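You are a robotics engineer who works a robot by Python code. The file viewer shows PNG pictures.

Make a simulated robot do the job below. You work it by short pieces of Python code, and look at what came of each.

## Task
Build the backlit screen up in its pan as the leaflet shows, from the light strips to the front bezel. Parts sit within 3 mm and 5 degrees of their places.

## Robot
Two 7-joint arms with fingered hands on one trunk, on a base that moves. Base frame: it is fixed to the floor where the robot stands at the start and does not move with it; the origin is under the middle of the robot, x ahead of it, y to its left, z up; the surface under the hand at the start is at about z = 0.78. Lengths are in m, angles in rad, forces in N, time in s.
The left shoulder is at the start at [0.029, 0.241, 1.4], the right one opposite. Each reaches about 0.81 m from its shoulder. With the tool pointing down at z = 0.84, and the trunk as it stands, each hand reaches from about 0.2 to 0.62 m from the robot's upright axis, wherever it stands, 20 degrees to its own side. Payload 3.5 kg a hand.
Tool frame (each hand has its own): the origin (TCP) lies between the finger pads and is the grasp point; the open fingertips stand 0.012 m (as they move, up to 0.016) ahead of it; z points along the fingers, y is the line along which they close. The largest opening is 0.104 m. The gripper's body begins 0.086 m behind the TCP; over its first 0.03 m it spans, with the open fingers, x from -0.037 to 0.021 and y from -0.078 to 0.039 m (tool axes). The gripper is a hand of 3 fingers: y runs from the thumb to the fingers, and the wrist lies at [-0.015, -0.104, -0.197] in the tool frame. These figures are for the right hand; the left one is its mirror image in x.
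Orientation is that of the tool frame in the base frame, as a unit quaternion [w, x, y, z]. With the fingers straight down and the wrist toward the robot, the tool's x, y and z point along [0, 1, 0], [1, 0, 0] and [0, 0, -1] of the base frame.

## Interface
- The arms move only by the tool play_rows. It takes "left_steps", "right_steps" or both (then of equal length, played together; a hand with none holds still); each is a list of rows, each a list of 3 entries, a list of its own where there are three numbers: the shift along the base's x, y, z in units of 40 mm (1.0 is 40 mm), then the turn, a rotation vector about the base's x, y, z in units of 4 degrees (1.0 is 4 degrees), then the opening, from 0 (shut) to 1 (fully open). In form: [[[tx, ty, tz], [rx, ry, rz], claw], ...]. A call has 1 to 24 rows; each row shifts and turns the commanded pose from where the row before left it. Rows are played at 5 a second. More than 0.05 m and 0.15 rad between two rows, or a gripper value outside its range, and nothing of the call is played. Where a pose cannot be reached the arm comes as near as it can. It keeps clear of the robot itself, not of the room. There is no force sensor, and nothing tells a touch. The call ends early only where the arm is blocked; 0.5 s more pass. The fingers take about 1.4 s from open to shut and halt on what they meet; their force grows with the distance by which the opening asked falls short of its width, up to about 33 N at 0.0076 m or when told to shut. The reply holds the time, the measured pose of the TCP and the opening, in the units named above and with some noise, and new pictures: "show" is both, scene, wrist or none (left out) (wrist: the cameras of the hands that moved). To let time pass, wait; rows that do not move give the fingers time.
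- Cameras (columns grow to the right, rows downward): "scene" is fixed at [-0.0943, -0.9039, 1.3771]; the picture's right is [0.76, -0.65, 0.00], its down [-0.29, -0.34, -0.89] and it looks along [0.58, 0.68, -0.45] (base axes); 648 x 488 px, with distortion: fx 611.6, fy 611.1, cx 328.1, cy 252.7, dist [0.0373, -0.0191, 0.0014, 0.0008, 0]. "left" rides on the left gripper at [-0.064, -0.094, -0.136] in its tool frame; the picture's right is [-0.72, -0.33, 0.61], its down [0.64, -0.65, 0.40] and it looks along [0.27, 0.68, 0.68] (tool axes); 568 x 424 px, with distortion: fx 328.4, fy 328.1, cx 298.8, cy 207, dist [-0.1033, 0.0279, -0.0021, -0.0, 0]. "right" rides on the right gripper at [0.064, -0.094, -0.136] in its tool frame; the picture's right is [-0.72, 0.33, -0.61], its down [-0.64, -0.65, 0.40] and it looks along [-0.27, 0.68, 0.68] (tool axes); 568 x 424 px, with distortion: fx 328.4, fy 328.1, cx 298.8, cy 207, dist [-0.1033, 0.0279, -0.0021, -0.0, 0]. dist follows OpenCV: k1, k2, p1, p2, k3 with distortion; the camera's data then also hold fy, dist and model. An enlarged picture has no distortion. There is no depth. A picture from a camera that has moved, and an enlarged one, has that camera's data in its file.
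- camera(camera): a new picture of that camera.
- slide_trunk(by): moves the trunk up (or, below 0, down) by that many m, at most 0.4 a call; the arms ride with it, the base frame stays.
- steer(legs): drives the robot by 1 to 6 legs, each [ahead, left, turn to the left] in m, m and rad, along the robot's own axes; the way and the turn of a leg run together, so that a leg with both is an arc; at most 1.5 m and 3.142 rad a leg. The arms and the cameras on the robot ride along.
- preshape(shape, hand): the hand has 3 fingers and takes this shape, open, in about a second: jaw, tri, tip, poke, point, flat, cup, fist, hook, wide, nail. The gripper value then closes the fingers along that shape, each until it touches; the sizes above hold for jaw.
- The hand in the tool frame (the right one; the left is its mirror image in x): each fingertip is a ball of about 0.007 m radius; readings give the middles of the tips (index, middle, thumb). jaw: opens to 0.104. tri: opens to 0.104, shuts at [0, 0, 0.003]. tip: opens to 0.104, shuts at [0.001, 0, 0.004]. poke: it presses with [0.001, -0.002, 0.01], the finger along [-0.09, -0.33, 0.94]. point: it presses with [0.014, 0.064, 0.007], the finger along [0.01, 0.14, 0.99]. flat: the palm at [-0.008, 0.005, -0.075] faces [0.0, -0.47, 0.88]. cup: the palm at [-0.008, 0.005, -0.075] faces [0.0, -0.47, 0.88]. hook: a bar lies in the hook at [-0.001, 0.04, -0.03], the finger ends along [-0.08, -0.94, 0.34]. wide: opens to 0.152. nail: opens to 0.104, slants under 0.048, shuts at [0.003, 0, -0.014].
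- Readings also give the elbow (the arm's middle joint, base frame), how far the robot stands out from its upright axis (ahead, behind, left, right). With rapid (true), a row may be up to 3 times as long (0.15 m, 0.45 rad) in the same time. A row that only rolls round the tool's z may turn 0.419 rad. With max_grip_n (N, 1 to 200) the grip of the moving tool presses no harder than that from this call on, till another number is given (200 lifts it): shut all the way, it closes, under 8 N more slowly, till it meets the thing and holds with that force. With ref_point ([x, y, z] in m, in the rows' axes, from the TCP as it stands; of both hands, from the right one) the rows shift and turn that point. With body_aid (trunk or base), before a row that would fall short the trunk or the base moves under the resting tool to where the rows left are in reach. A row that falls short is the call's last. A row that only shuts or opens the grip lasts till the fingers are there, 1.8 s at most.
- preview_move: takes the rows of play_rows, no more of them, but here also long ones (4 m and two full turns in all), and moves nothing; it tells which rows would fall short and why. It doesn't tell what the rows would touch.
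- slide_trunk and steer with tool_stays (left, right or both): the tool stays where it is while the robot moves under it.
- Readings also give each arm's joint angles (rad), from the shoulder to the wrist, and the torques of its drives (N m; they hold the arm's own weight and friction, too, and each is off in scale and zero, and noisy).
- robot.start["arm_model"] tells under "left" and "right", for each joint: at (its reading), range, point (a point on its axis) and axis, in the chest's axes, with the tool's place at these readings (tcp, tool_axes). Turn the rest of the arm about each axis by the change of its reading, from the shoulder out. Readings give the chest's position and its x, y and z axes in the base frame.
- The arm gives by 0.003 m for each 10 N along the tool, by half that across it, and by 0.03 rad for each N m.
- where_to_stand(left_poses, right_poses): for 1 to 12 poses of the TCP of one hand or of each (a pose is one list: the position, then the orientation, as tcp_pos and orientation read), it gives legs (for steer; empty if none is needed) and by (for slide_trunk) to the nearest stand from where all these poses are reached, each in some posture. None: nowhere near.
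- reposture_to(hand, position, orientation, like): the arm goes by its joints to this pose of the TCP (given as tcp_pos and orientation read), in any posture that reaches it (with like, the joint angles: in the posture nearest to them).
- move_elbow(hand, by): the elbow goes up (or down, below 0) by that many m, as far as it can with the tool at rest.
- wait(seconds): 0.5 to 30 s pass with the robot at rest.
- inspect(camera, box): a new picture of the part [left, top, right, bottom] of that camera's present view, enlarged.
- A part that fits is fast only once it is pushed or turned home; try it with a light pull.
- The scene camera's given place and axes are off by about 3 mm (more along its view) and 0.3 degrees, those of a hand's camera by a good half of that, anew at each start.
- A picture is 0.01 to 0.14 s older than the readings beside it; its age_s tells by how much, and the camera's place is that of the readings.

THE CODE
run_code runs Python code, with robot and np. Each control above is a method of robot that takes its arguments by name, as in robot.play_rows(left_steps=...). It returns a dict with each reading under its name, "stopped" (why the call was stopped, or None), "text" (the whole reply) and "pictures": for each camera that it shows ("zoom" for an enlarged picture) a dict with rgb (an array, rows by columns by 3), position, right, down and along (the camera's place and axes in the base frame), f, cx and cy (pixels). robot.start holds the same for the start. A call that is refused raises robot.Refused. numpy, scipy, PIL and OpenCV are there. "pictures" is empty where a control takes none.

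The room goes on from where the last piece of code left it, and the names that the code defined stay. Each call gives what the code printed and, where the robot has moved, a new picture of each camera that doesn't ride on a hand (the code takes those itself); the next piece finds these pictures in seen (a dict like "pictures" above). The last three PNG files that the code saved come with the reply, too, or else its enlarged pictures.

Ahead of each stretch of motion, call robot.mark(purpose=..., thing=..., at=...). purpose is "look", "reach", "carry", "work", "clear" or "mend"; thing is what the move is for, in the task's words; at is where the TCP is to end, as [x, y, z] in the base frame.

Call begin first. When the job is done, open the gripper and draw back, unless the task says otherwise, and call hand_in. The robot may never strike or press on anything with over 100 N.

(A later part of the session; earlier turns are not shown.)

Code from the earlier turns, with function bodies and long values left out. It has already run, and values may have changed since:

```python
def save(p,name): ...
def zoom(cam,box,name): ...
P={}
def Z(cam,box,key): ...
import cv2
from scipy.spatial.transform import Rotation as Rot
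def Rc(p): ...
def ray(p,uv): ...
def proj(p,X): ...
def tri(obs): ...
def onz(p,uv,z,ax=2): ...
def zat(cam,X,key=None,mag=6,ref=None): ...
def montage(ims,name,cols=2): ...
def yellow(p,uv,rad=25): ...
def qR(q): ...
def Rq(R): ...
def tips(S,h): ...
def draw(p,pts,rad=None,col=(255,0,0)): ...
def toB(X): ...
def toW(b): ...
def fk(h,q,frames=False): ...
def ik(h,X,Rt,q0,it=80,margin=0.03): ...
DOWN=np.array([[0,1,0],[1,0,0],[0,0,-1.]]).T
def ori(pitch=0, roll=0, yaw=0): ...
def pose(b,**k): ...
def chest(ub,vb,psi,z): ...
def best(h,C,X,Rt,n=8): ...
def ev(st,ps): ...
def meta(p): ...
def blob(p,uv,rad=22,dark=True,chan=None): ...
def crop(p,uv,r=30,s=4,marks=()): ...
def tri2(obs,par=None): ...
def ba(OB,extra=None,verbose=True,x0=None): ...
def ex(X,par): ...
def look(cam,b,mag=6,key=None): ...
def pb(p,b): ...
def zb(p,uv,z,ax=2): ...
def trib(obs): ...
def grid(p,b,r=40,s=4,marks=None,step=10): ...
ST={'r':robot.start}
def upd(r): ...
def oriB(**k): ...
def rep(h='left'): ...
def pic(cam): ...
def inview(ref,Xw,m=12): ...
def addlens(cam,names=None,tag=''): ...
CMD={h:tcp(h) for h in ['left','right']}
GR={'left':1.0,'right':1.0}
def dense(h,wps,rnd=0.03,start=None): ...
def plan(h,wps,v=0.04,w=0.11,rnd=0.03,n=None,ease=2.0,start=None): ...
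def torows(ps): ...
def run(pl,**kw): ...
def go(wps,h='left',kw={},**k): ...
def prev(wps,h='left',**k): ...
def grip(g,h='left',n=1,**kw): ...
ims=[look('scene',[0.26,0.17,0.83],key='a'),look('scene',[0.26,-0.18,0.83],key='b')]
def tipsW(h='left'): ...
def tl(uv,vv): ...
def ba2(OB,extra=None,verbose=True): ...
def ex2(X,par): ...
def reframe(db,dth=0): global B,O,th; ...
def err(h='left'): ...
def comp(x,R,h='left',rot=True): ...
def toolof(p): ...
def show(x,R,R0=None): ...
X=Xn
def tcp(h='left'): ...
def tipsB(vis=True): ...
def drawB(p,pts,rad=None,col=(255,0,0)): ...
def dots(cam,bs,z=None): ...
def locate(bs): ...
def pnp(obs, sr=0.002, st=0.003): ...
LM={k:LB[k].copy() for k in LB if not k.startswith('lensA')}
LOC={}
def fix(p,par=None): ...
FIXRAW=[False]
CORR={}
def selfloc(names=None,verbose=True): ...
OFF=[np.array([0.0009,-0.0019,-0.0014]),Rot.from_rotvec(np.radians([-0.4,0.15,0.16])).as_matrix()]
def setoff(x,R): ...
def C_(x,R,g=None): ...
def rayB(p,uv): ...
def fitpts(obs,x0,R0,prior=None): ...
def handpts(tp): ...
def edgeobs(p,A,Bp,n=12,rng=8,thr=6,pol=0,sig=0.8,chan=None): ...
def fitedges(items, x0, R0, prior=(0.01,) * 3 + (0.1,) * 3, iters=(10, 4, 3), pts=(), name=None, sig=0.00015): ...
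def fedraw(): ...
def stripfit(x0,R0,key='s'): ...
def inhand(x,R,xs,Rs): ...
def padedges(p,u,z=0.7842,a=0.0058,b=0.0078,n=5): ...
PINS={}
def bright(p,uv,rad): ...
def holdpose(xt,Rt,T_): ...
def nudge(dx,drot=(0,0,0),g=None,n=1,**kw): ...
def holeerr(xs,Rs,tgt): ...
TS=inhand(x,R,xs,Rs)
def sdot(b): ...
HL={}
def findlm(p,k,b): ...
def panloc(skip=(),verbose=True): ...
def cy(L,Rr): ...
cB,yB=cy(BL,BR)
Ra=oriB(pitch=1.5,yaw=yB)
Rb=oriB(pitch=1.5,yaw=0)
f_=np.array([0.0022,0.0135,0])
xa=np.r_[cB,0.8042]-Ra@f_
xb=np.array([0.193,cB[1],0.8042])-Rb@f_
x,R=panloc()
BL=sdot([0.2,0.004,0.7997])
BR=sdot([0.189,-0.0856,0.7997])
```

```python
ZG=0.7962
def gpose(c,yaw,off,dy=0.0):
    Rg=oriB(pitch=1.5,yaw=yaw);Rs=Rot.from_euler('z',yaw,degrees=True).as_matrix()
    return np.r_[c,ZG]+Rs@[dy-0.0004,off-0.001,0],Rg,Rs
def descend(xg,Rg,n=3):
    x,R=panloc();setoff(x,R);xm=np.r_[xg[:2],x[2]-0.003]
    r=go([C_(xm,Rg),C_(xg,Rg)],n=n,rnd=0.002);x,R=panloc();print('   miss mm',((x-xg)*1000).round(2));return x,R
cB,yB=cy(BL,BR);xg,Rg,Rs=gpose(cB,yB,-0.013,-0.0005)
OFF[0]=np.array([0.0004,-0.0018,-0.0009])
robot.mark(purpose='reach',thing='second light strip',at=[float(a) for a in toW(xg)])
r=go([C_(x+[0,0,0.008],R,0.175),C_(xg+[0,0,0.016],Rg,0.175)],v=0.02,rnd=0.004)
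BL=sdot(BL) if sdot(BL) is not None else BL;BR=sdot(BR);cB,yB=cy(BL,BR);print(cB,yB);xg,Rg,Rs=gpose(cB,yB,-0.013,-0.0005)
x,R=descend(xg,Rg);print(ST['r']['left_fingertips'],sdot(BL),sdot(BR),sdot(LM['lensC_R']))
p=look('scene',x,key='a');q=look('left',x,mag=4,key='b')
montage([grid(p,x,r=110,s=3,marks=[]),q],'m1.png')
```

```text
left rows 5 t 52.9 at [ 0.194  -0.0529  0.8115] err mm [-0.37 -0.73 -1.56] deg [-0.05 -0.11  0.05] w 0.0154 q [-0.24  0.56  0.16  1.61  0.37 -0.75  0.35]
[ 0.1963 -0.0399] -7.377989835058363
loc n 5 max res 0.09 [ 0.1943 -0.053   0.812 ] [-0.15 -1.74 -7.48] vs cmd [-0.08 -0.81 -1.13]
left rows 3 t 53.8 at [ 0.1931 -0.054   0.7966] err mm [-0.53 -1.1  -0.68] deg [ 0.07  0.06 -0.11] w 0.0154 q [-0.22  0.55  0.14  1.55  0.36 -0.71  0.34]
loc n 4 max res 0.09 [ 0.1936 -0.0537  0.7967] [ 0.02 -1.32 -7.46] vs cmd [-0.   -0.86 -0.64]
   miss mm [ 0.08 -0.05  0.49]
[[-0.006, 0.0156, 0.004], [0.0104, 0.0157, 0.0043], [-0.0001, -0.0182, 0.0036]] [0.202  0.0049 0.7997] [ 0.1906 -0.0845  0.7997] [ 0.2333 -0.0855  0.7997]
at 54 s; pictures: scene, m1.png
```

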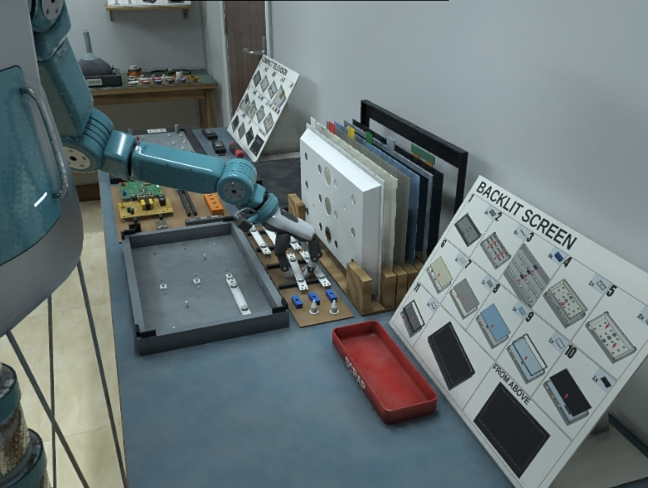

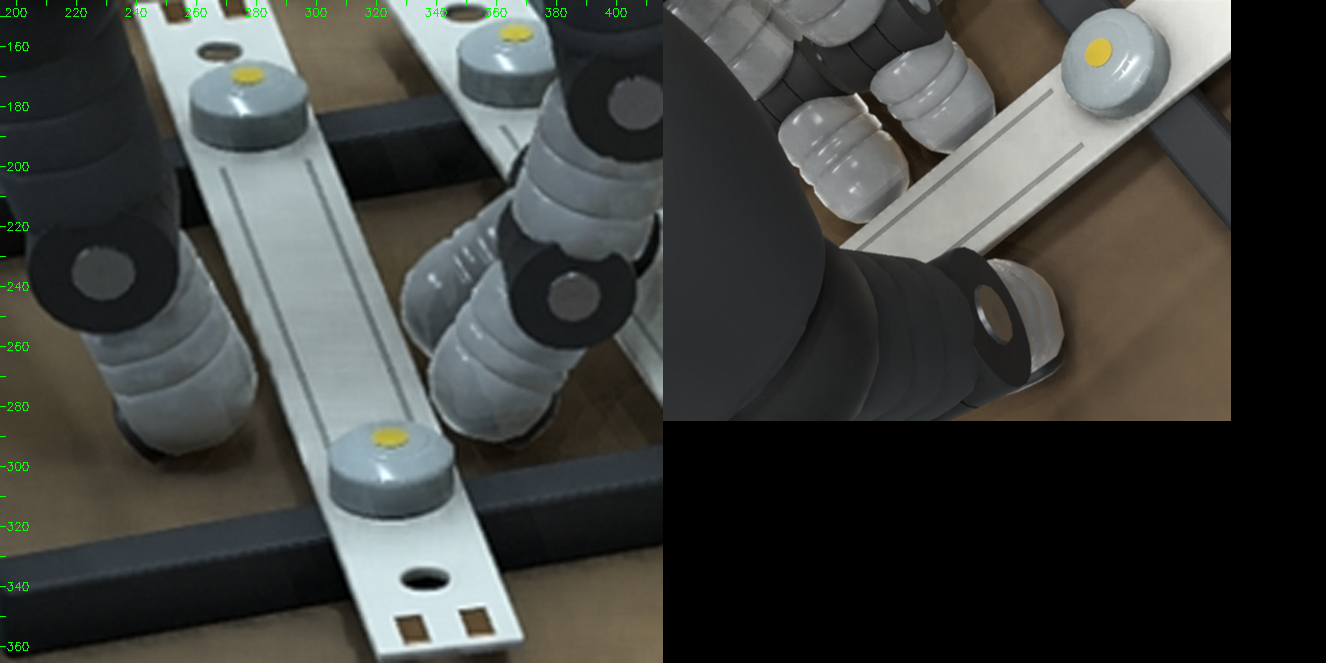

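```python
for k in ['lensC_L','lensC_R']:LM.pop(k,None)
def closelift(c,Rs):
    global TS
    x0,R0=CMD['left'];g=GR['left']
    r=run({'left':[(x0,R0,g),(x0,R0,0.0)]},max_grip_n=1);print(r['left_fingertips'])
    x,R=panloc();xs,Rs=stripfit(np.r_[c,0.7929],Rs);TS=inhand(x,R,xs,Rs);return x,R
x,R=closelift(cB,Rs)
tgt=np.array([-0.0001,-0.0921,0.794])
robot.mark(purpose='carry',thing='second light strip',at=[float(a) for a in toW(tgt)])
r=nudge([0,0,0.005],n=1)
x,R=panloc();xs,Rs=stripfit(x+R@TS[0],R@TS[1]);TS=inhand(x,R,xs,Rs)
montage(fedraw(),'m1.png')
```

```text
left rows 1 t 54.6 at [ 0.1927 -0.054   0.7963] err mm [-0.92 -1.11 -1.  ] deg [ 0.06  0.18 -0.08] w 0.0108 q [-0.22  0.55  0.14  1.55  0.36 -0.72  0.34]
[[-0.0061, 0.0136, 0.0041], [0.0108, 0.0128, 0.0044], [-0.0002, -0.0149, 0.003]]
loc n 4 max res 0.1 [ 0.1932 -0.0537  0.7964] [-0.01 -1.21 -7.44] vs cmd [-0.41 -0.87 -0.89]
fit res mm [0.08 0.08 0.  ]
edges [(0, 6, 0.07), (1, 6, 0.04), (2, 6, -0.0), (3, 6, -0.09), (4, 5, 0.06), (5, 6, -0.01), (6, 5, 0.03)] mad 0.07 sd [0.07 0.06 0.08 1.78 7.18 1.07]
strip [ 0.1953 -0.0397  0.7932] [-0.02 -0.84 -7.69] 3
   in hand mm [14.19  0.14  3.3 ] deg [-0.04  0.37 -0.26]
left rows 1 t 55.2 at [ 0.1941 -0.0536  0.8012] err mm [ 0.42 -0.75 -1.14] deg [0.13 0.07 0.02] w 0.0112 q [-0.23  0.55  0.15  1.57  0.36 -0.73  0.34]
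loc n 4 max res 0.12 [ 0.1932 -0.0538  0.8003] [ 0.04 -1.33 -7.37] vs cmd [-0.46 -0.99 -2.06]
fit res mm [0.04 0.04 0.01]
edges [(0, 6, 0.06), (1, 6, 0.01), (2, 6, 0.01), (3, 6, -0.09), (4, 5, 0.17), (5, 6, 0.02), (6, 5, 0.03)] mad 0.06 sd [0.07 0.06 0.08 1.79 7.25 1.14]
strip [ 0.1955 -0.0398  0.7975] [ 1.24  0.75 -7.97] 3
   in hand mm [14.23  0.39  2.77] deg [ 1.05  2.15 -0.62]
at 55 s; pictures: scene, m1.png
```

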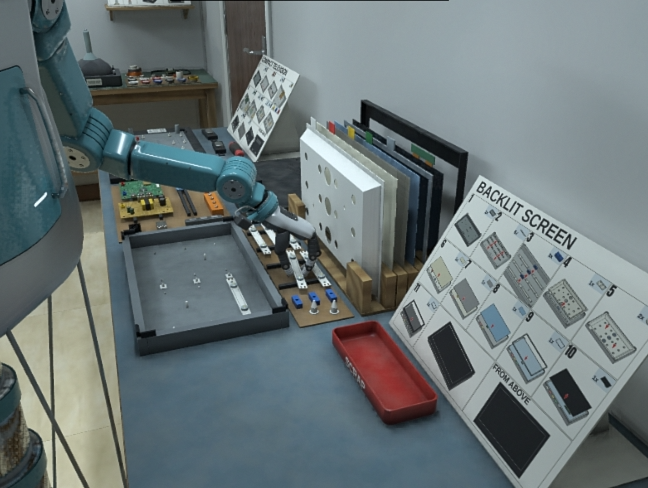

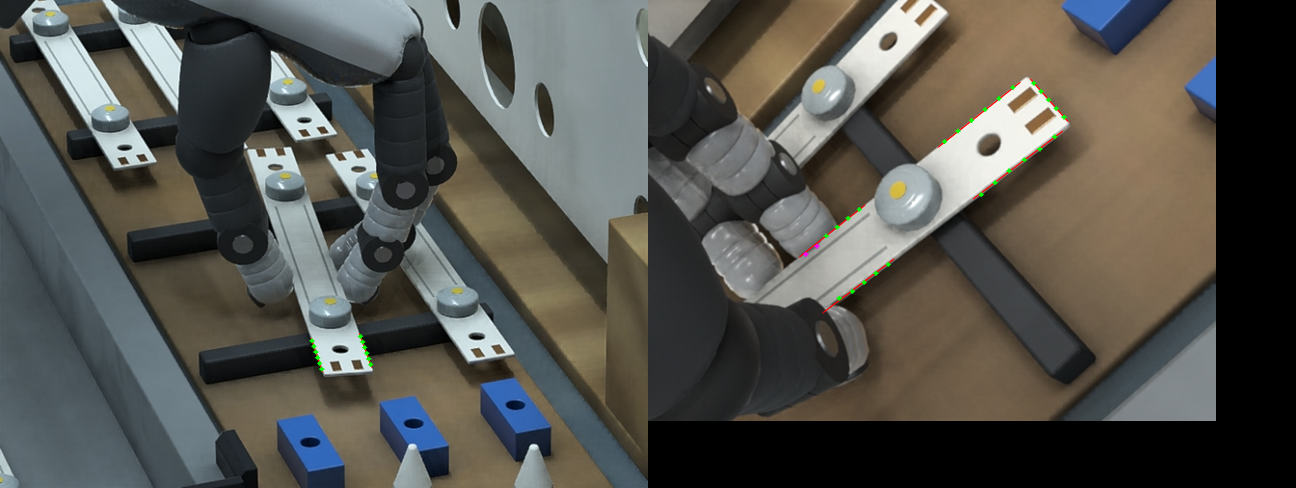

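```python
OFFP=np.array([0.0004,-0.0006,-0.001])
def carry(tgt,zh=0.8005):
    global TS
    x,R=LOC['x'],LOC['R'];setoff(x,R)
    xh,Rh=holdpose(tgt,np.eye(3),TS);xh[2]=zh
    w1=C_([x[0],x[1],0.838],R);OFF[0]=OFFP.copy()
    go([w1,C_([xh[0],xh[1],0.838],Rh),C_(xh,Rh)],v=0.03,rnd=0.018)
    return measure(tgt)
def measure(tgt):
    global TS
    x,R=panloc();xs,Rs=stripfit(x+R@TS[0],R@TS[1]);TS=inhand(x,R,xs,Rs);holeerr(xs,Rs,tgt);MS.update(xs=xs,Rs=Rs);return xs,Rs
MS={}
def correct(tgt,z=0.7975):
    x,R=LOC['x'],LOC['R'];setoff(x,R);rv=Rot.from_matrix(MS['Rs']).as_rotvec()
    xh,Rh=holdpose(tgt,Rot.from_rotvec([0,rv[1],0]).as_matrix(),TS);xh[2]=z
    go([C_(xh,Rh)],n=3,ease=1);return measure(tgt)
xs,Rs=carry(tgt)
montage(fedraw(),'m1.png')
```

```text
left rows 11 t 57.7 at [ 0.0003 -0.1073  0.7985] err mm [ 1.18 -1.59 -3.  ] deg [-0.19  0.29  0.14] w 0.0112 q [-0.72  0.21  0.07  2.05 -0.27 -0.74  0.81]
loc n 6 max res 0.18 [ 0.0001 -0.1072  0.7993] [-1.26 -1.93  0.75] vs cmd [ 0.94 -1.47 -2.23]
fit res mm [0.04 0.04 0.  ]
edges [(0, 6, 0.03), (1, 6, 0.02), (2, 6, -0.05), (3, 6, -0.02), (4, 2, -0.15), (5, 6, -0.07), (6, 5, 0.05)] mad 0.04 sd [0.07 0.06 0.08 1.44 6.6  1.01]
strip [ 0.0005 -0.0929  0.7959] [-0.57  1.77  0.18] 3
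   in hand mm [14.28  0.48  3.11] deg [ 0.7   3.7  -0.55]
   hole err mm [ 0.82 -0.84  2.51]
   hole err mm [ 0.4  -0.85  1.22]
at 58 s; pictures: scene, m1.png
```

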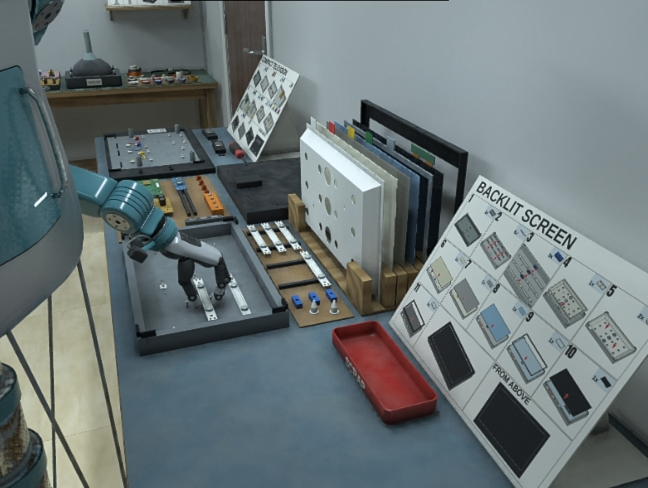

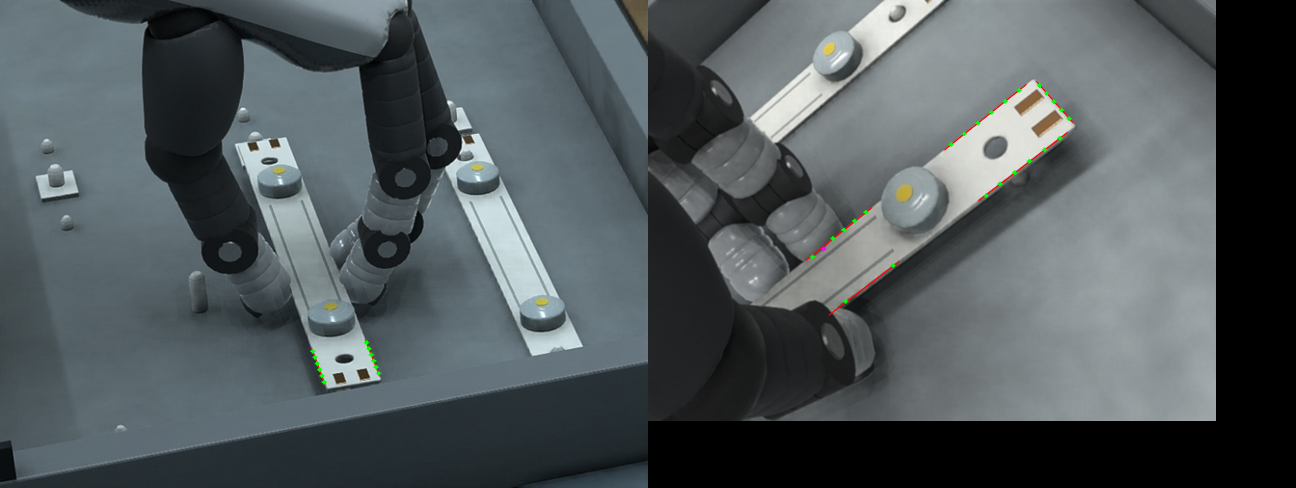

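```python
xs,Rs=correct(tgt)
montage(fedraw(),'m1.png')
```

```text
left rows 3 t 58.6 at [ 0.0009 -0.1048  0.7977] err mm [ 2.39  0.03 -2.03] deg [-0.21  0.    0.33] w 0.0112 q [-0.72  0.2   0.07  2.05 -0.28 -0.74  0.81]
loc n 6 max res 0.2 [-0.0007 -0.1063  0.7984] [-0.76 -2.12  0.73] vs cmd [ 0.82 -1.43 -1.34]
fit res mm [0.05 0.05 0.  ]
edges [(0, 6, 0.04), (1, 6, 0.05), (2, 6, -0.11), (3, 6, -0.03), (4, 4, -0.11), (5, 6, -0.11), (6, 5, 0.07)] mad 0.07 sd [0.07 0.07 0.09 1.65 7.14 1.06]
strip [-0.0004 -0.0921  0.7952] [-0.23  1.4   0.07] 3
   in hand mm [14.25  0.34  3.03] deg [ 0.54  3.52 -0.64]
   hole err mm [-0.21  0.01  1.44]
   hole err mm [-0.38  0.01  0.92]
at 59 s; pictures: scene, m1.png
```

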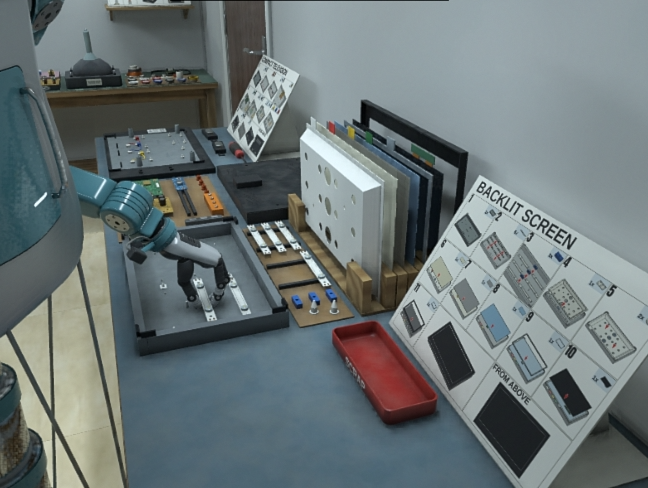

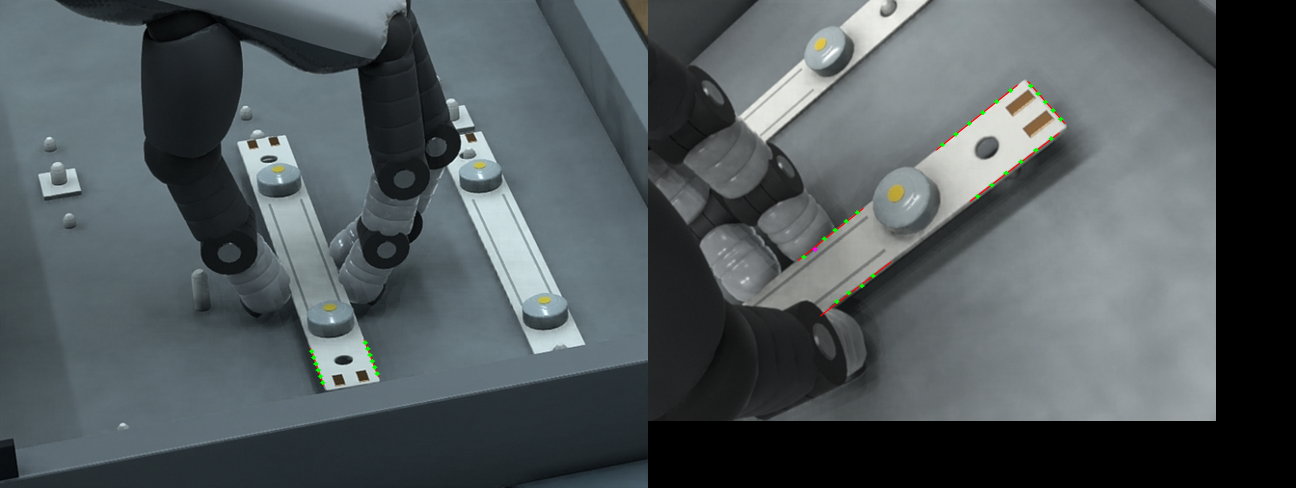

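```python
def release(tgt):
    r=grip(0.18);t0=np.r_[tgt[:2],0.7842]
    x,R=panloc();xs,Rs=stripfit(t0,np.eye(3));holeerr(xs,Rs,t0);montage([P['sa'],P['sl']],'m1.png');return xs,Rs
xs,Rs=release(tgt)
```

```text
left rows 1 t 59.8 at [ 0.0009 -0.1049  0.7978] err mm [ 2.37  0.01 -1.96] deg [-0.23  0.    0.35] w 0.0203 q [-0.72  0.2   0.07  2.05 -0.28 -0.74  0.81]
loc n 6 max res 0.21 [-0.0007 -0.1064  0.7985] [-0.78 -2.14  0.74] vs cmd [ 0.82 -1.54 -1.27]
fit res mm [0.05 0.05 0.  ]
edges [(0, 3, 0.07), (1, 2, 0.24), (2, 6, -0.05), (3, 6, 0.03), (4, 6, -0.12), (5, 6, -0.06), (6, 5, 0.09)] mad 0.06 sd [0.09 0.07 0.11 2.18 7.33 1.52]
strip [-0.     -0.0923  0.7844] [-0.16  0.53 -0.25] 3
   hole err mm [-0.2  -0.25  0.38]
   hole err mm [ 0.36 -0.25  0.02]
at 60 s; pictures: scene, m1.png
```

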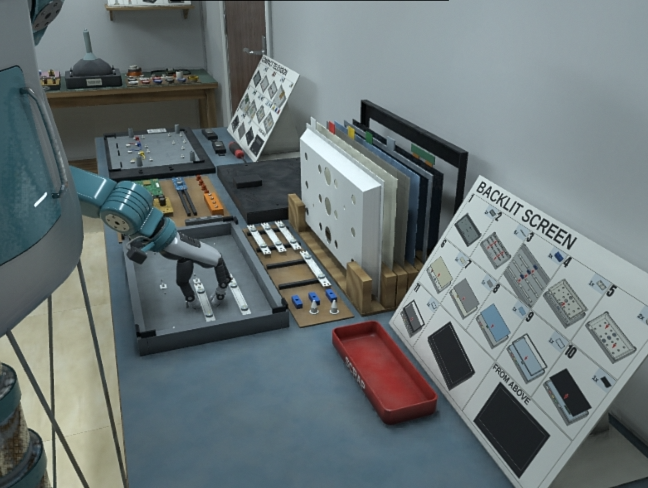

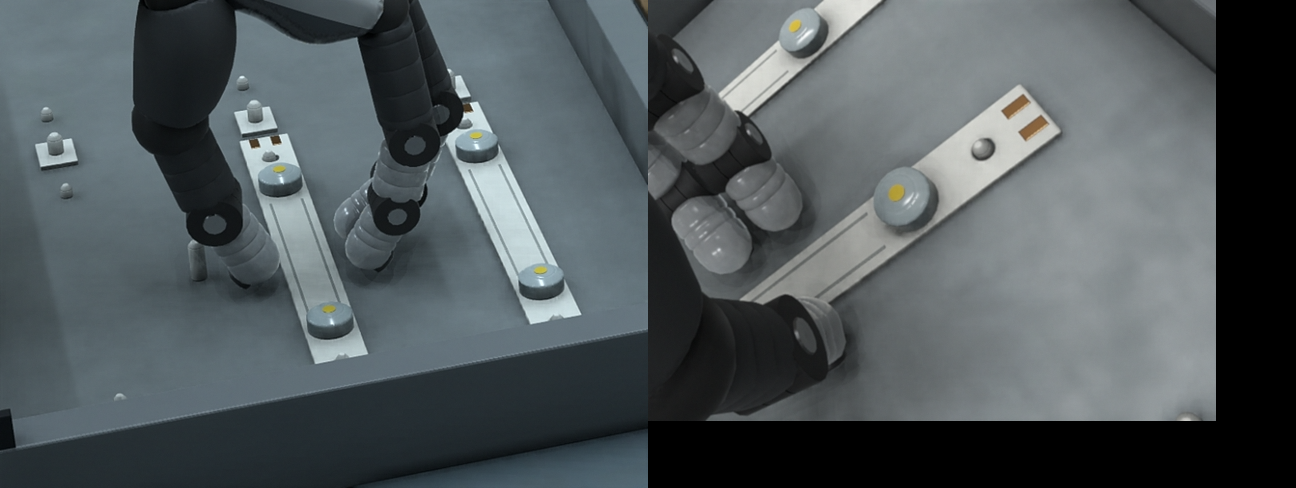

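```python
def press(tgt,side,dv=0.0):
    x,R=LOC['x'],LOC['R'];setoff(x,R);Rp_=oriB(pitch=6*side)
    xp=np.array([tgt[0]+0.0175*side,tgt[1]+dv,0.7978 if side>0 else 0.7968])
    robot.mark(purpose='work',thing='light strip',at=[float(a) for a in toW(xp)])
    r=go([C_([x[0]+0.002*side,x[1],0.806],R),C_([xp[0],xp[1],0.807],Rp_),C_(xp,Rp_)],v=0.012,rnd=0.004,ease=1)
    x,R=panloc();return x,R
def addplaced(nm,tgt):
    for s_,e in(('_L',1),('_R',-1)):
        d=sdot([tgt[0],tgt[1]+e*0.045,0.7909]);print(nm+s_,d)
        if d is not None:LM[nm+s_]=d
    for v in(tgt[1]-0.065,tgt[1]+0.065):PINS.pop((round(tgt[0]+0.0001,3),round(v+0.0001,3)),None)
addplaced('midR',tgt)
x,R=press(tgt,1,-0.005)
CL_=sdot([0.235,0.005,0.7997]);CR_=sdot([0.2333,-0.0855,0.7997]);cC,yC=cy(CL_,CR_);print(cC,yC)
for k in ['hB1','hB2','hM1','hM2','hT2']:print(k,toB(X[k]))
montage([look('scene',[0.0,-0.09,0.79]),look('scene',[0.23,-0.04,0.80])],'m1.png')
```

```text
midR_L [ 0.0001 -0.0472  0.7909]
midR_R [-0.0002 -0.1373  0.7909]
left rows 4 t 60.9 at [ 0.0193 -0.0959  0.7992] err mm [ 2.76 -0.31  0.17] deg [-0.08 -0.02  0.13] w 0.0185 q [-0.7   0.21  0.09  2.01 -0.34 -0.66  0.84]
loc n 9 max res 0.35 [ 0.0175 -0.0963  0.7994] [ 0.22 -6.18 -0.32] vs cmd [ 0.94 -0.7   0.37]
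[ 0.2341 -0.0405] -0.8605618032956615
hB1 [0.2785 0.0468 0.842 ]
hB2 [ 0.2784 -0.0479  0.8426]
hM1 [0.2781 0.0466 0.9074]
hM2 [ 0.2777 -0.0476  0.9075]
hT2 [ 0.2769 -0.048   0.9726]
at 61 s; pictures: scene, m1.png
```

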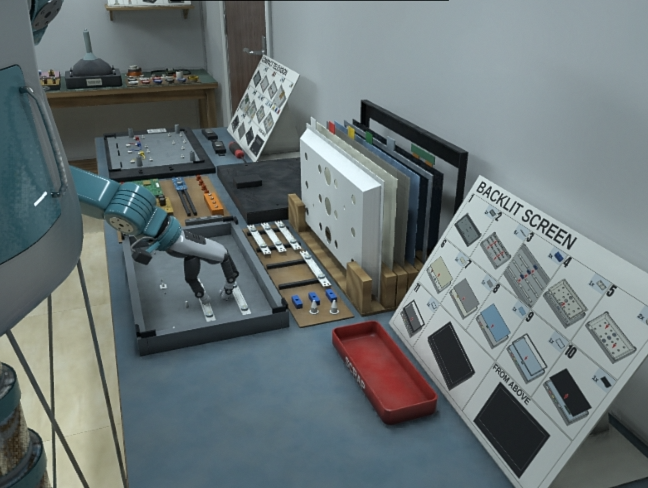

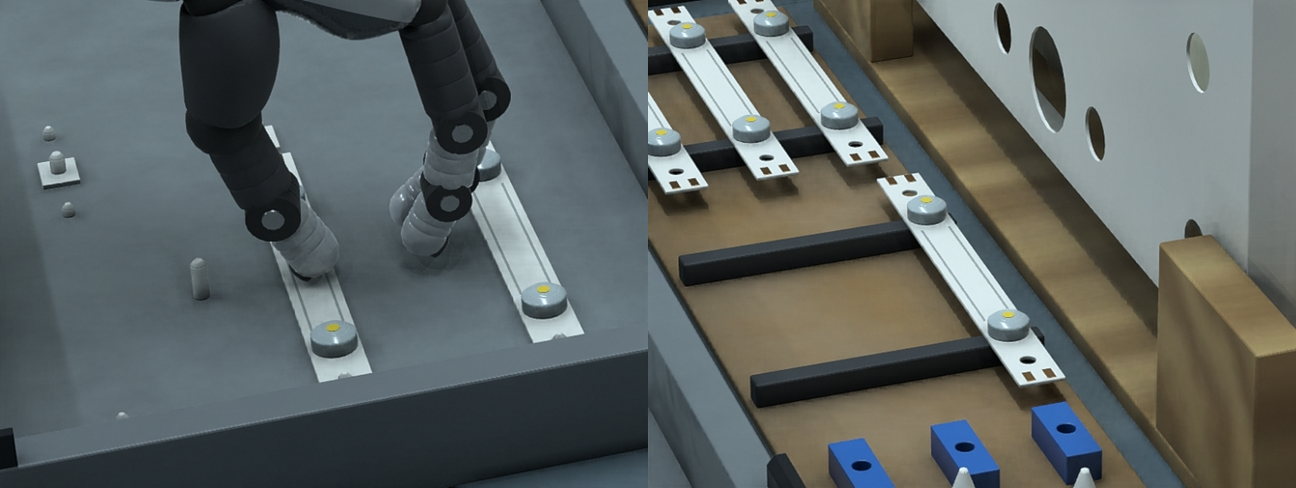

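```python
OFFB=np.array([0.0001,-0.0012,-0.001])
def reach(c,yaw,off,dy,name,g=0.175):
    x,R=LOC['x'],LOC['R'];xg,Rg,Rs=gpose(c,yaw,off,dy)
    robot.mark(purpose='reach',thing=name,at=[float(a) for a in toW(xg)])
    w1=C_([x[0],x[1],0.84],R,g);OFF[0]=OFFB.copy();OFF[1]=Rot.from_rotvec(np.radians([0,0.1,0.05])).as_matrix()
    go([w1,C_([xg[0],xg[1],0.84],Rg,g),C_(xg+[0,0,0.016],Rg,g)],v=0.04,rnd=0.015)
    x,R=descend(xg,Rg);print(ST['r']['left_fingertips'])
    p=look('scene',x,key='a');q=look('left',x,mag=4,key='b');montage([grid(p,x,r=150,s=2,marks=[]),q],'m1.png');return Rs
Rs=reach(cC,yC,0,-0.0005,'third light strip')
print(sdot(CL_),sdot(CR_))
```

```text
left rows 10 t 63.4 at [ 0.2312 -0.0389  0.812 ] err mm [-1.85  1.38 -1.17] deg [-0.12 -0.56  0.58] w 0.0158 q [-0.13  0.67  0.03  1.48  0.31 -0.73  0.61]
loc n 2 max res 0.02 [ 0.2303 -0.04    0.8116] [-0.18 -2.16 -0.25] vs cmd [-2.74  0.24 -1.64]
left rows 3 t 64.5 at [ 0.2304 -0.0392  0.8021] err mm [-5.51  2.46  4.24] deg [ 0.13 -1.96  0.74] w 0.0161 q [-0.11  0.65  0.01  1.43  0.29 -0.69  0.6 ]
loc n 3 max res 0.06 [ 0.2307 -0.0409  0.8024] [ 0.2  -2.91 -0.7 ] vs cmd [-5.22  0.74  4.58]
   miss mm [-2.49  0.5   6.22]
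[[-0.0054, 0.0157, 0.0046], [0.0116, 0.0087, 0.0019], [0.001, -0.0175, 0.0027]]
[0.2347 0.0046 0.7997] [ 0.2333 -0.0854  0.7997]
at 64 s; pictures: scene, m1.png
```

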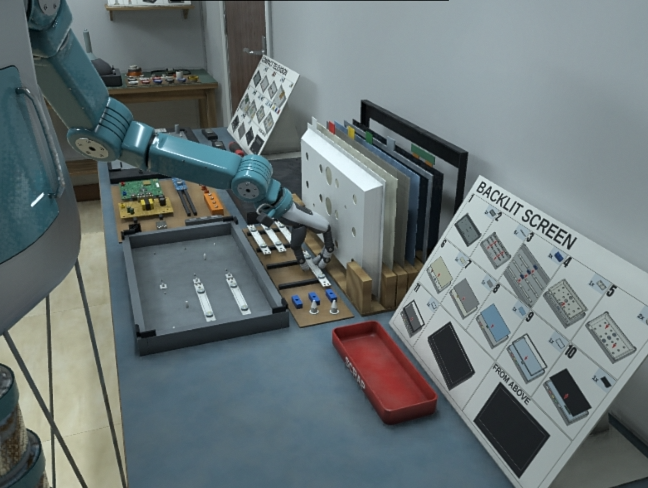

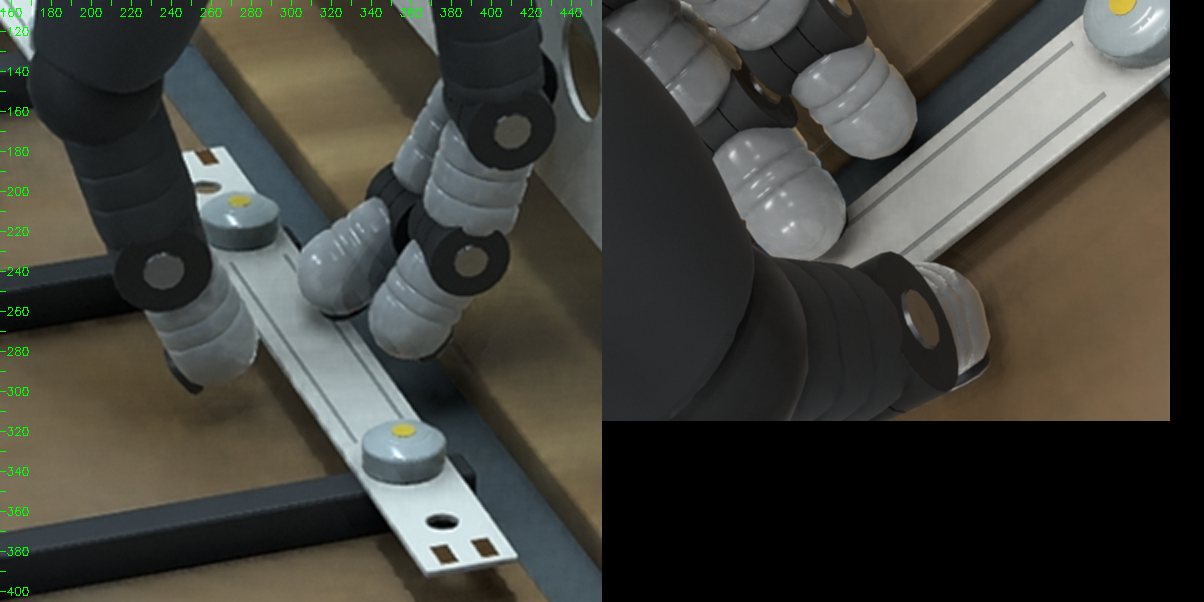

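```python
pa=look('scene',[0.265,-0.035,0.835],key='a');print(ST['r']['left_joint torques'])
robot.mark(purpose='mend',thing='third light strip',at=[float(a) for a in toW([0.226,-0.04,0.812])])
x0,R0=CMD['left'];r=go([(x0+[-0.005,0,0.008],R0),(x0+[-0.010,0,0.015],R0)],n=2,rnd=0.003)
x,R=panloc();print(r['left_fingertips'],sdot(CL_),sdot(CR_))
pb_=look('scene',[0.265,-0.035,0.835],key='b')
def rwall(p):
    im=p['rgb'].copy()
    for v in(-0.05,-0.03):
        uv=pb(p,[[0.2783,v,0.81],[0.2775,v,0.92]]).astype(int);cv2.line(im,tuple(uv[0]),tuple(uv[1]),(255,0,0),1)
    return im
montage([rwall(pa),rwall(pb_)],'m1.png')
```

```text
[9.17, 8.93, 5.1, 2.5, -0.83, 1.98, 0.11]
left rows 2 t 65.4 at [ 0.2201 -0.0424  0.8088] err mm [-5.78 -0.76 -4.  ] deg [-0.22 -0.14  0.58] w 0.0209 q [-0.15  0.67  0.02  1.5   0.32 -0.74  0.61]
loc n 3 max res 0.04 [ 0.2206 -0.0429  0.8081] [-0.1  -1.09 -0.94] vs cmd [-5.27 -1.23 -4.73]
[[-0.0054, 0.0157, 0.0046], [0.0107, 0.0267, 0.0062], [0.001, -0.0175, 0.0027]] [0.2387 0.0039 0.7997] [ 0.237  -0.0861  0.7997]
at 65 s; pictures: scene, m1.png
```

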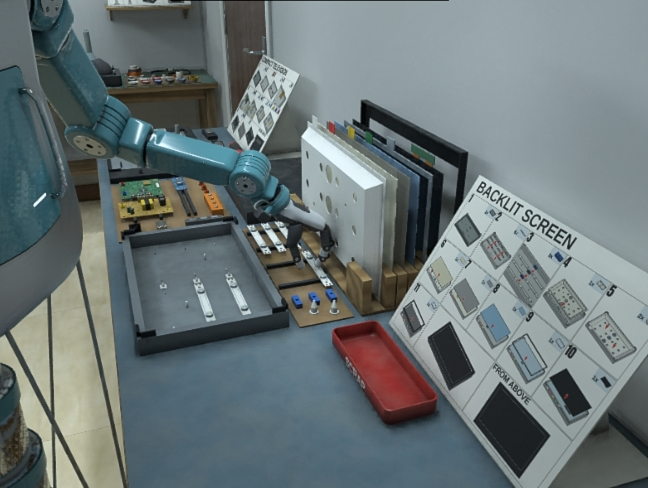

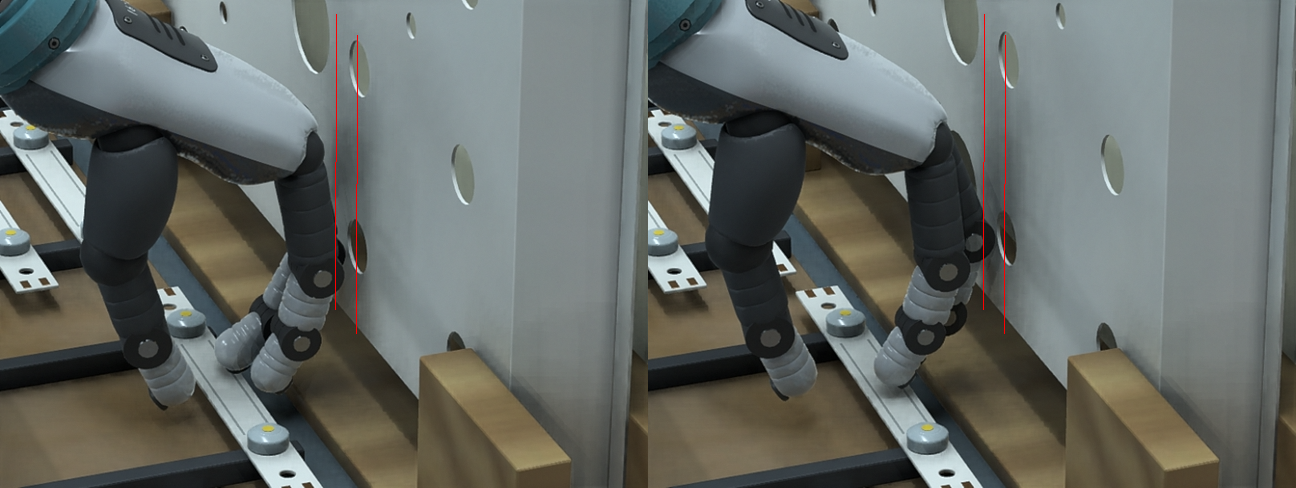

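```python
print(ST['r']['left_joint torques'])
x0,R0=CMD['left'];r=go([(x0+[-0.016,0,0.002],R0,0.12)],n=3)
x,R=panloc();print(r['left_fingertips'],r['left_joint torques'],sdot([0.2387,0.0039,0.7997]),sdot([0.237,-0.0861,0.7997]))
pb_=look('scene',[0.265,-0.035,0.835],key='b')
montage([rwall(pb_),pic('left')],'m1.png')
```

```text
[11.29, 13.59, 8.19, 5.43, -1.32, 2.55, 0.09]
left rows 3 t 66.5 at [ 0.2116 -0.0432  0.8158] err mm [ 1.72 -1.55  0.92] deg [-0.28 -0.13  0.26] w 0.014 q [-0.2   0.68  0.04  1.56  0.31 -0.76  0.62]
loc n 3 max res 0.04 [ 0.2107 -0.0434  0.8135] [-0.14 -1.07 -1.29] vs cmd [ 0.77 -1.71 -1.3 ]
[[-0.0062, 0.0139, 0.004], [0.0123, 0.0159, 0.0046], [0.0004, -0.014, 0.003]] [3.47, 8.86, 4.01, 3.38, -0.12, 0.44, 0.08] [0.2378 0.0044 0.7997] [ 0.2369 -0.0863  0.7997]
at 66 s; pictures: scene, m1.png
```

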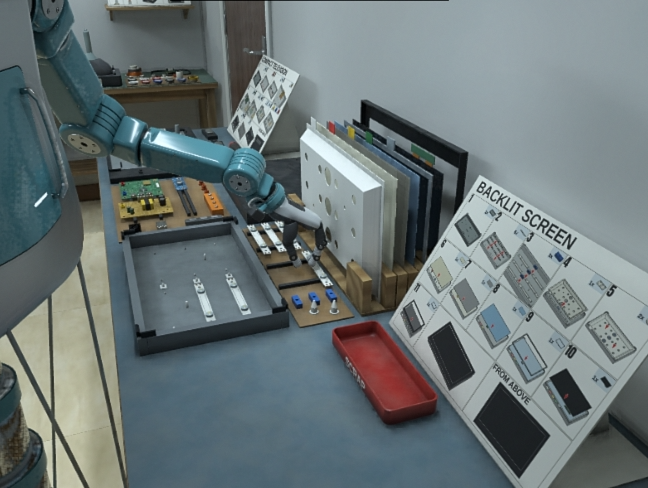

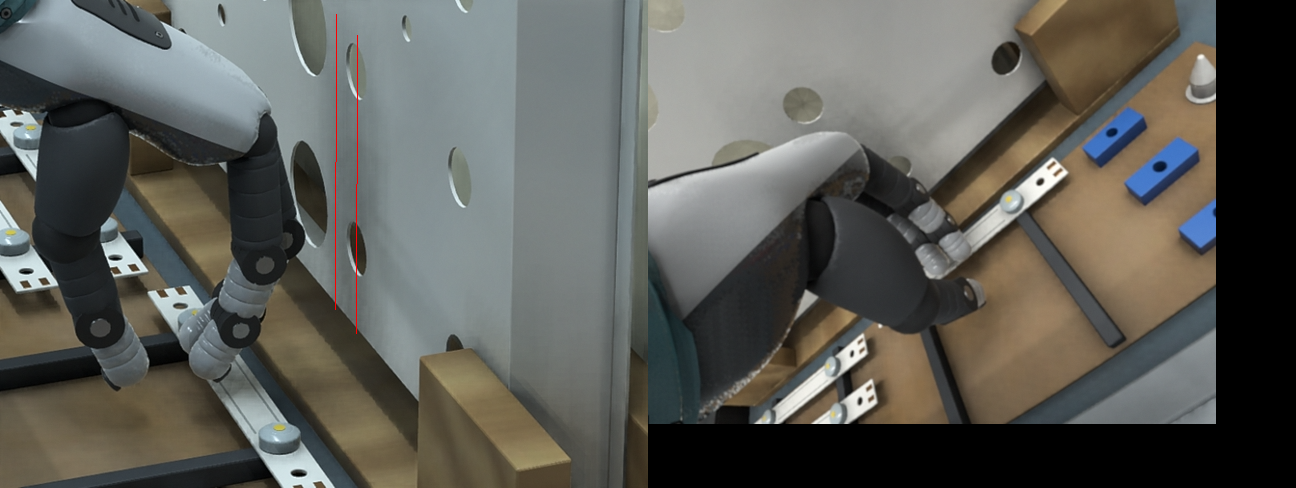

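```python
LM['lensC_L']=sdot([0.2378,0.0044,0.7997]);LM['lensC_R']=sdot([0.2369,-0.0863,0.7997])
EL=sdot(LM['lensE_L']);ER=sdot(LM['lensE_R']);cE,yE=cy(EL,ER);print(cE,yE)
xg,Rg,Rs=gpose(cE,yE,0,0.0002);g=0.17
robot.mark(purpose='reach',thing='third light strip',at=[float(a) for a in toW(xg)])
setoff(x,R);w1=C_([x[0]-0.004,x[1]+0.01,0.83],R,g)
r=go([w1,C_([xg[0],xg[1],0.83],Rg,g),C_(xg+[0,0,0.016],Rg,g)],v=0.04,rnd=0.012)
x,R=panloc();print(r['left_fingertips'],((x-xg)*1000).round(2))
p=look('scene',x,key='a');montage([p,pic('left')],'m1.png')
```

```text
[0.1951 0.1347] 0.05363078393561377
left rows 7 t 68.3 at [0.1942 0.1338 0.8137] err mm [ 0.09 -1.63  0.17] deg [-0.    0.02  0.32] w 0.017 q [-0.5   1.01  0.08  1.26  0.96 -0.3   0.33]
loc n 5 max res 0.24 [0.1945 0.134  0.8129] [ 0.42 -1.34  0.1 ] vs cmd [ 0.36 -1.46 -0.62]
[[-0.0057, 0.0164, 0.0041], [0.0112, 0.0155, 0.0045], [0.0005, -0.0171, 0.0024]] [-0.41  0.25 16.68]
at 68 s; pictures: scene, m1.png
```

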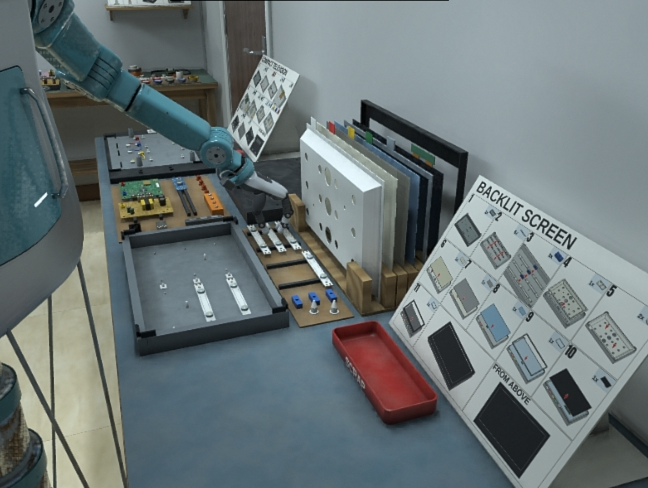

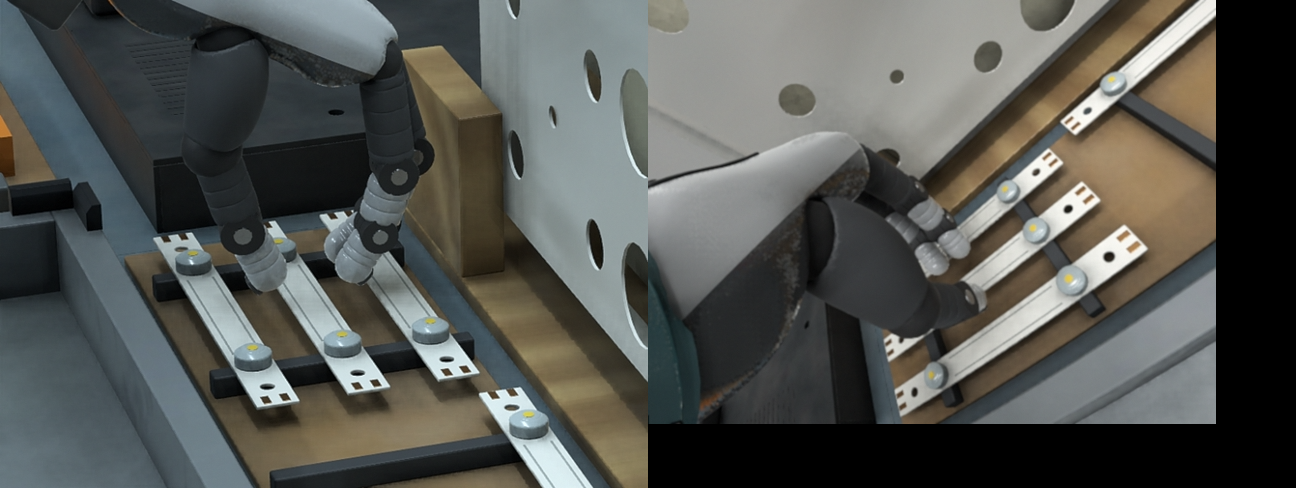

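```python
for k in ['lensD_L','lensD_R','lensF_L','lensF_R']:LM[k+'x']=None;LM.pop(k+'x')
side={k:LM.pop(k) for k in ['lensD_L','lensD_R','lensF_L','lensF_R']}
x,R=descend(xg,Rg);print(ST['r']['left_fingertips'])
print({k:sdot(v) for k,v in side.items()})
p=look('scene',x,key='a');q=look('left',x,mag=4,key='b');montage([grid(p,x,r=150,s=2,marks=[]),q],'m2.png')
if abs(x[2]-ZG)<0.0009:
    LM.pop('lensE_L');LM.pop('lensE_R')
    x,R=closelift(cE,Rs)
    tgt=np.array([-0.0651,-0.0921,0.794])
    robot.mark(purpose='carry',thing='third light strip',at=[float(a) for a in toW(tgt)])
    r=nudge([0,0,0.005],n=1)
    x,R=panloc();xs,Rs=stripfit(x+R@TS[0],R@TS[1]);TS=inhand(x,R,xs,Rs)
    montage(fedraw(),'m1.png')
```

```text
loc n 2 max res 0.05 [0.1949 0.134  0.8124] [ 0.36 -1.31  0.03] vs cmd [ 0.76 -1.42 -1.1 ]
left rows 3 t 69.4 at [0.1937 0.1337 0.7969] err mm [-0.38 -1.42 -0.4 ] deg [-0.12  0.12  0.24] w 0.017 q [-0.43  1.01 -0.02  1.18  1.03 -0.24  0.27]
loc n 2 max res 0.05 [0.1945 0.1344 0.7961] [-0.12 -1.41  0.  ] vs cmd [ 0.44 -0.79 -1.18]
   miss mm [-0.32  0.63 -0.07]
[[-0.0057, 0.0164, 0.0041], [0.0112, 0.0155, 0.0045], [0.0005, -0.0171, 0.0024]]
{'lensD_L': array([0.1612, 0.1798, 0.7997]), 'lensD_R': array([0.161 , 0.0896, 0.7997]), 'lensF_L': None, 'lensF_R': array([0.2313, 0.0897, 0.7997])}
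left rows 1 t 70.3 at [0.1935 0.1338 0.7969] err mm [-0.57 -1.34 -0.44] deg [-0.1   0.15  0.24] w 0.012 q [-0.43  1.01 -0.02  1.18  1.03 -0.24  0.27]
[[-0.0062, 0.0139, 0.0039], [0.0106, 0.0148, 0.0034], [0.0005, -0.0147, 0.0025]]
TOO FEW landmarks ['lensC_L']
fit res mm [0.   0.01 0.  ]
edges [(0, 6, 0.07), (1, 6, 0.0), (2, 6, 0.02), (3, 6, -0.04), (4, 6, 0.05), (5, 6, 0.01), (6, 5, 0.04)] mad 0.04 sd [0.07 0.06 0.08 1.72 6.03 1.2 ]
strip [0.195  0.1341 0.7932] [-0.03 -1.38 -0.52] 3
   in hand mm [0.34 1.41 3.72] deg [ 0.12  0.03 -0.6 ]
left rows 1 t 70.9 at [0.1934 0.1347 0.802 ] err mm [-0.7  -0.45 -0.33] deg [-0.12  0.19  0.23] w 0.0129 q [-0.45  1.01  0.01  1.2   1.01 -0.25  0.29]
TOO FEW landmarks ['lensC_L']
fit res mm [0.13 0.13 0.01]
edges [(0, 6, 0.26), (1, 6, 0.16), (2, 6, -0.07), (3, 6, -0.1), (4, 6, -0.03), (5, 6, -0.05), (6, 5, 0.03)] mad 0.1 sd [0.09 0.06 0.09 1.97 6.92 1.65]
strip [0.195  0.135  0.7979] [ 2.64 -1.45  0.26] 3
   in hand mm [0.28 1.51 4.15] deg [ 2.82 -0.09  0.15]
at 71 s; pictures: scene, m2.png, m1.png
```

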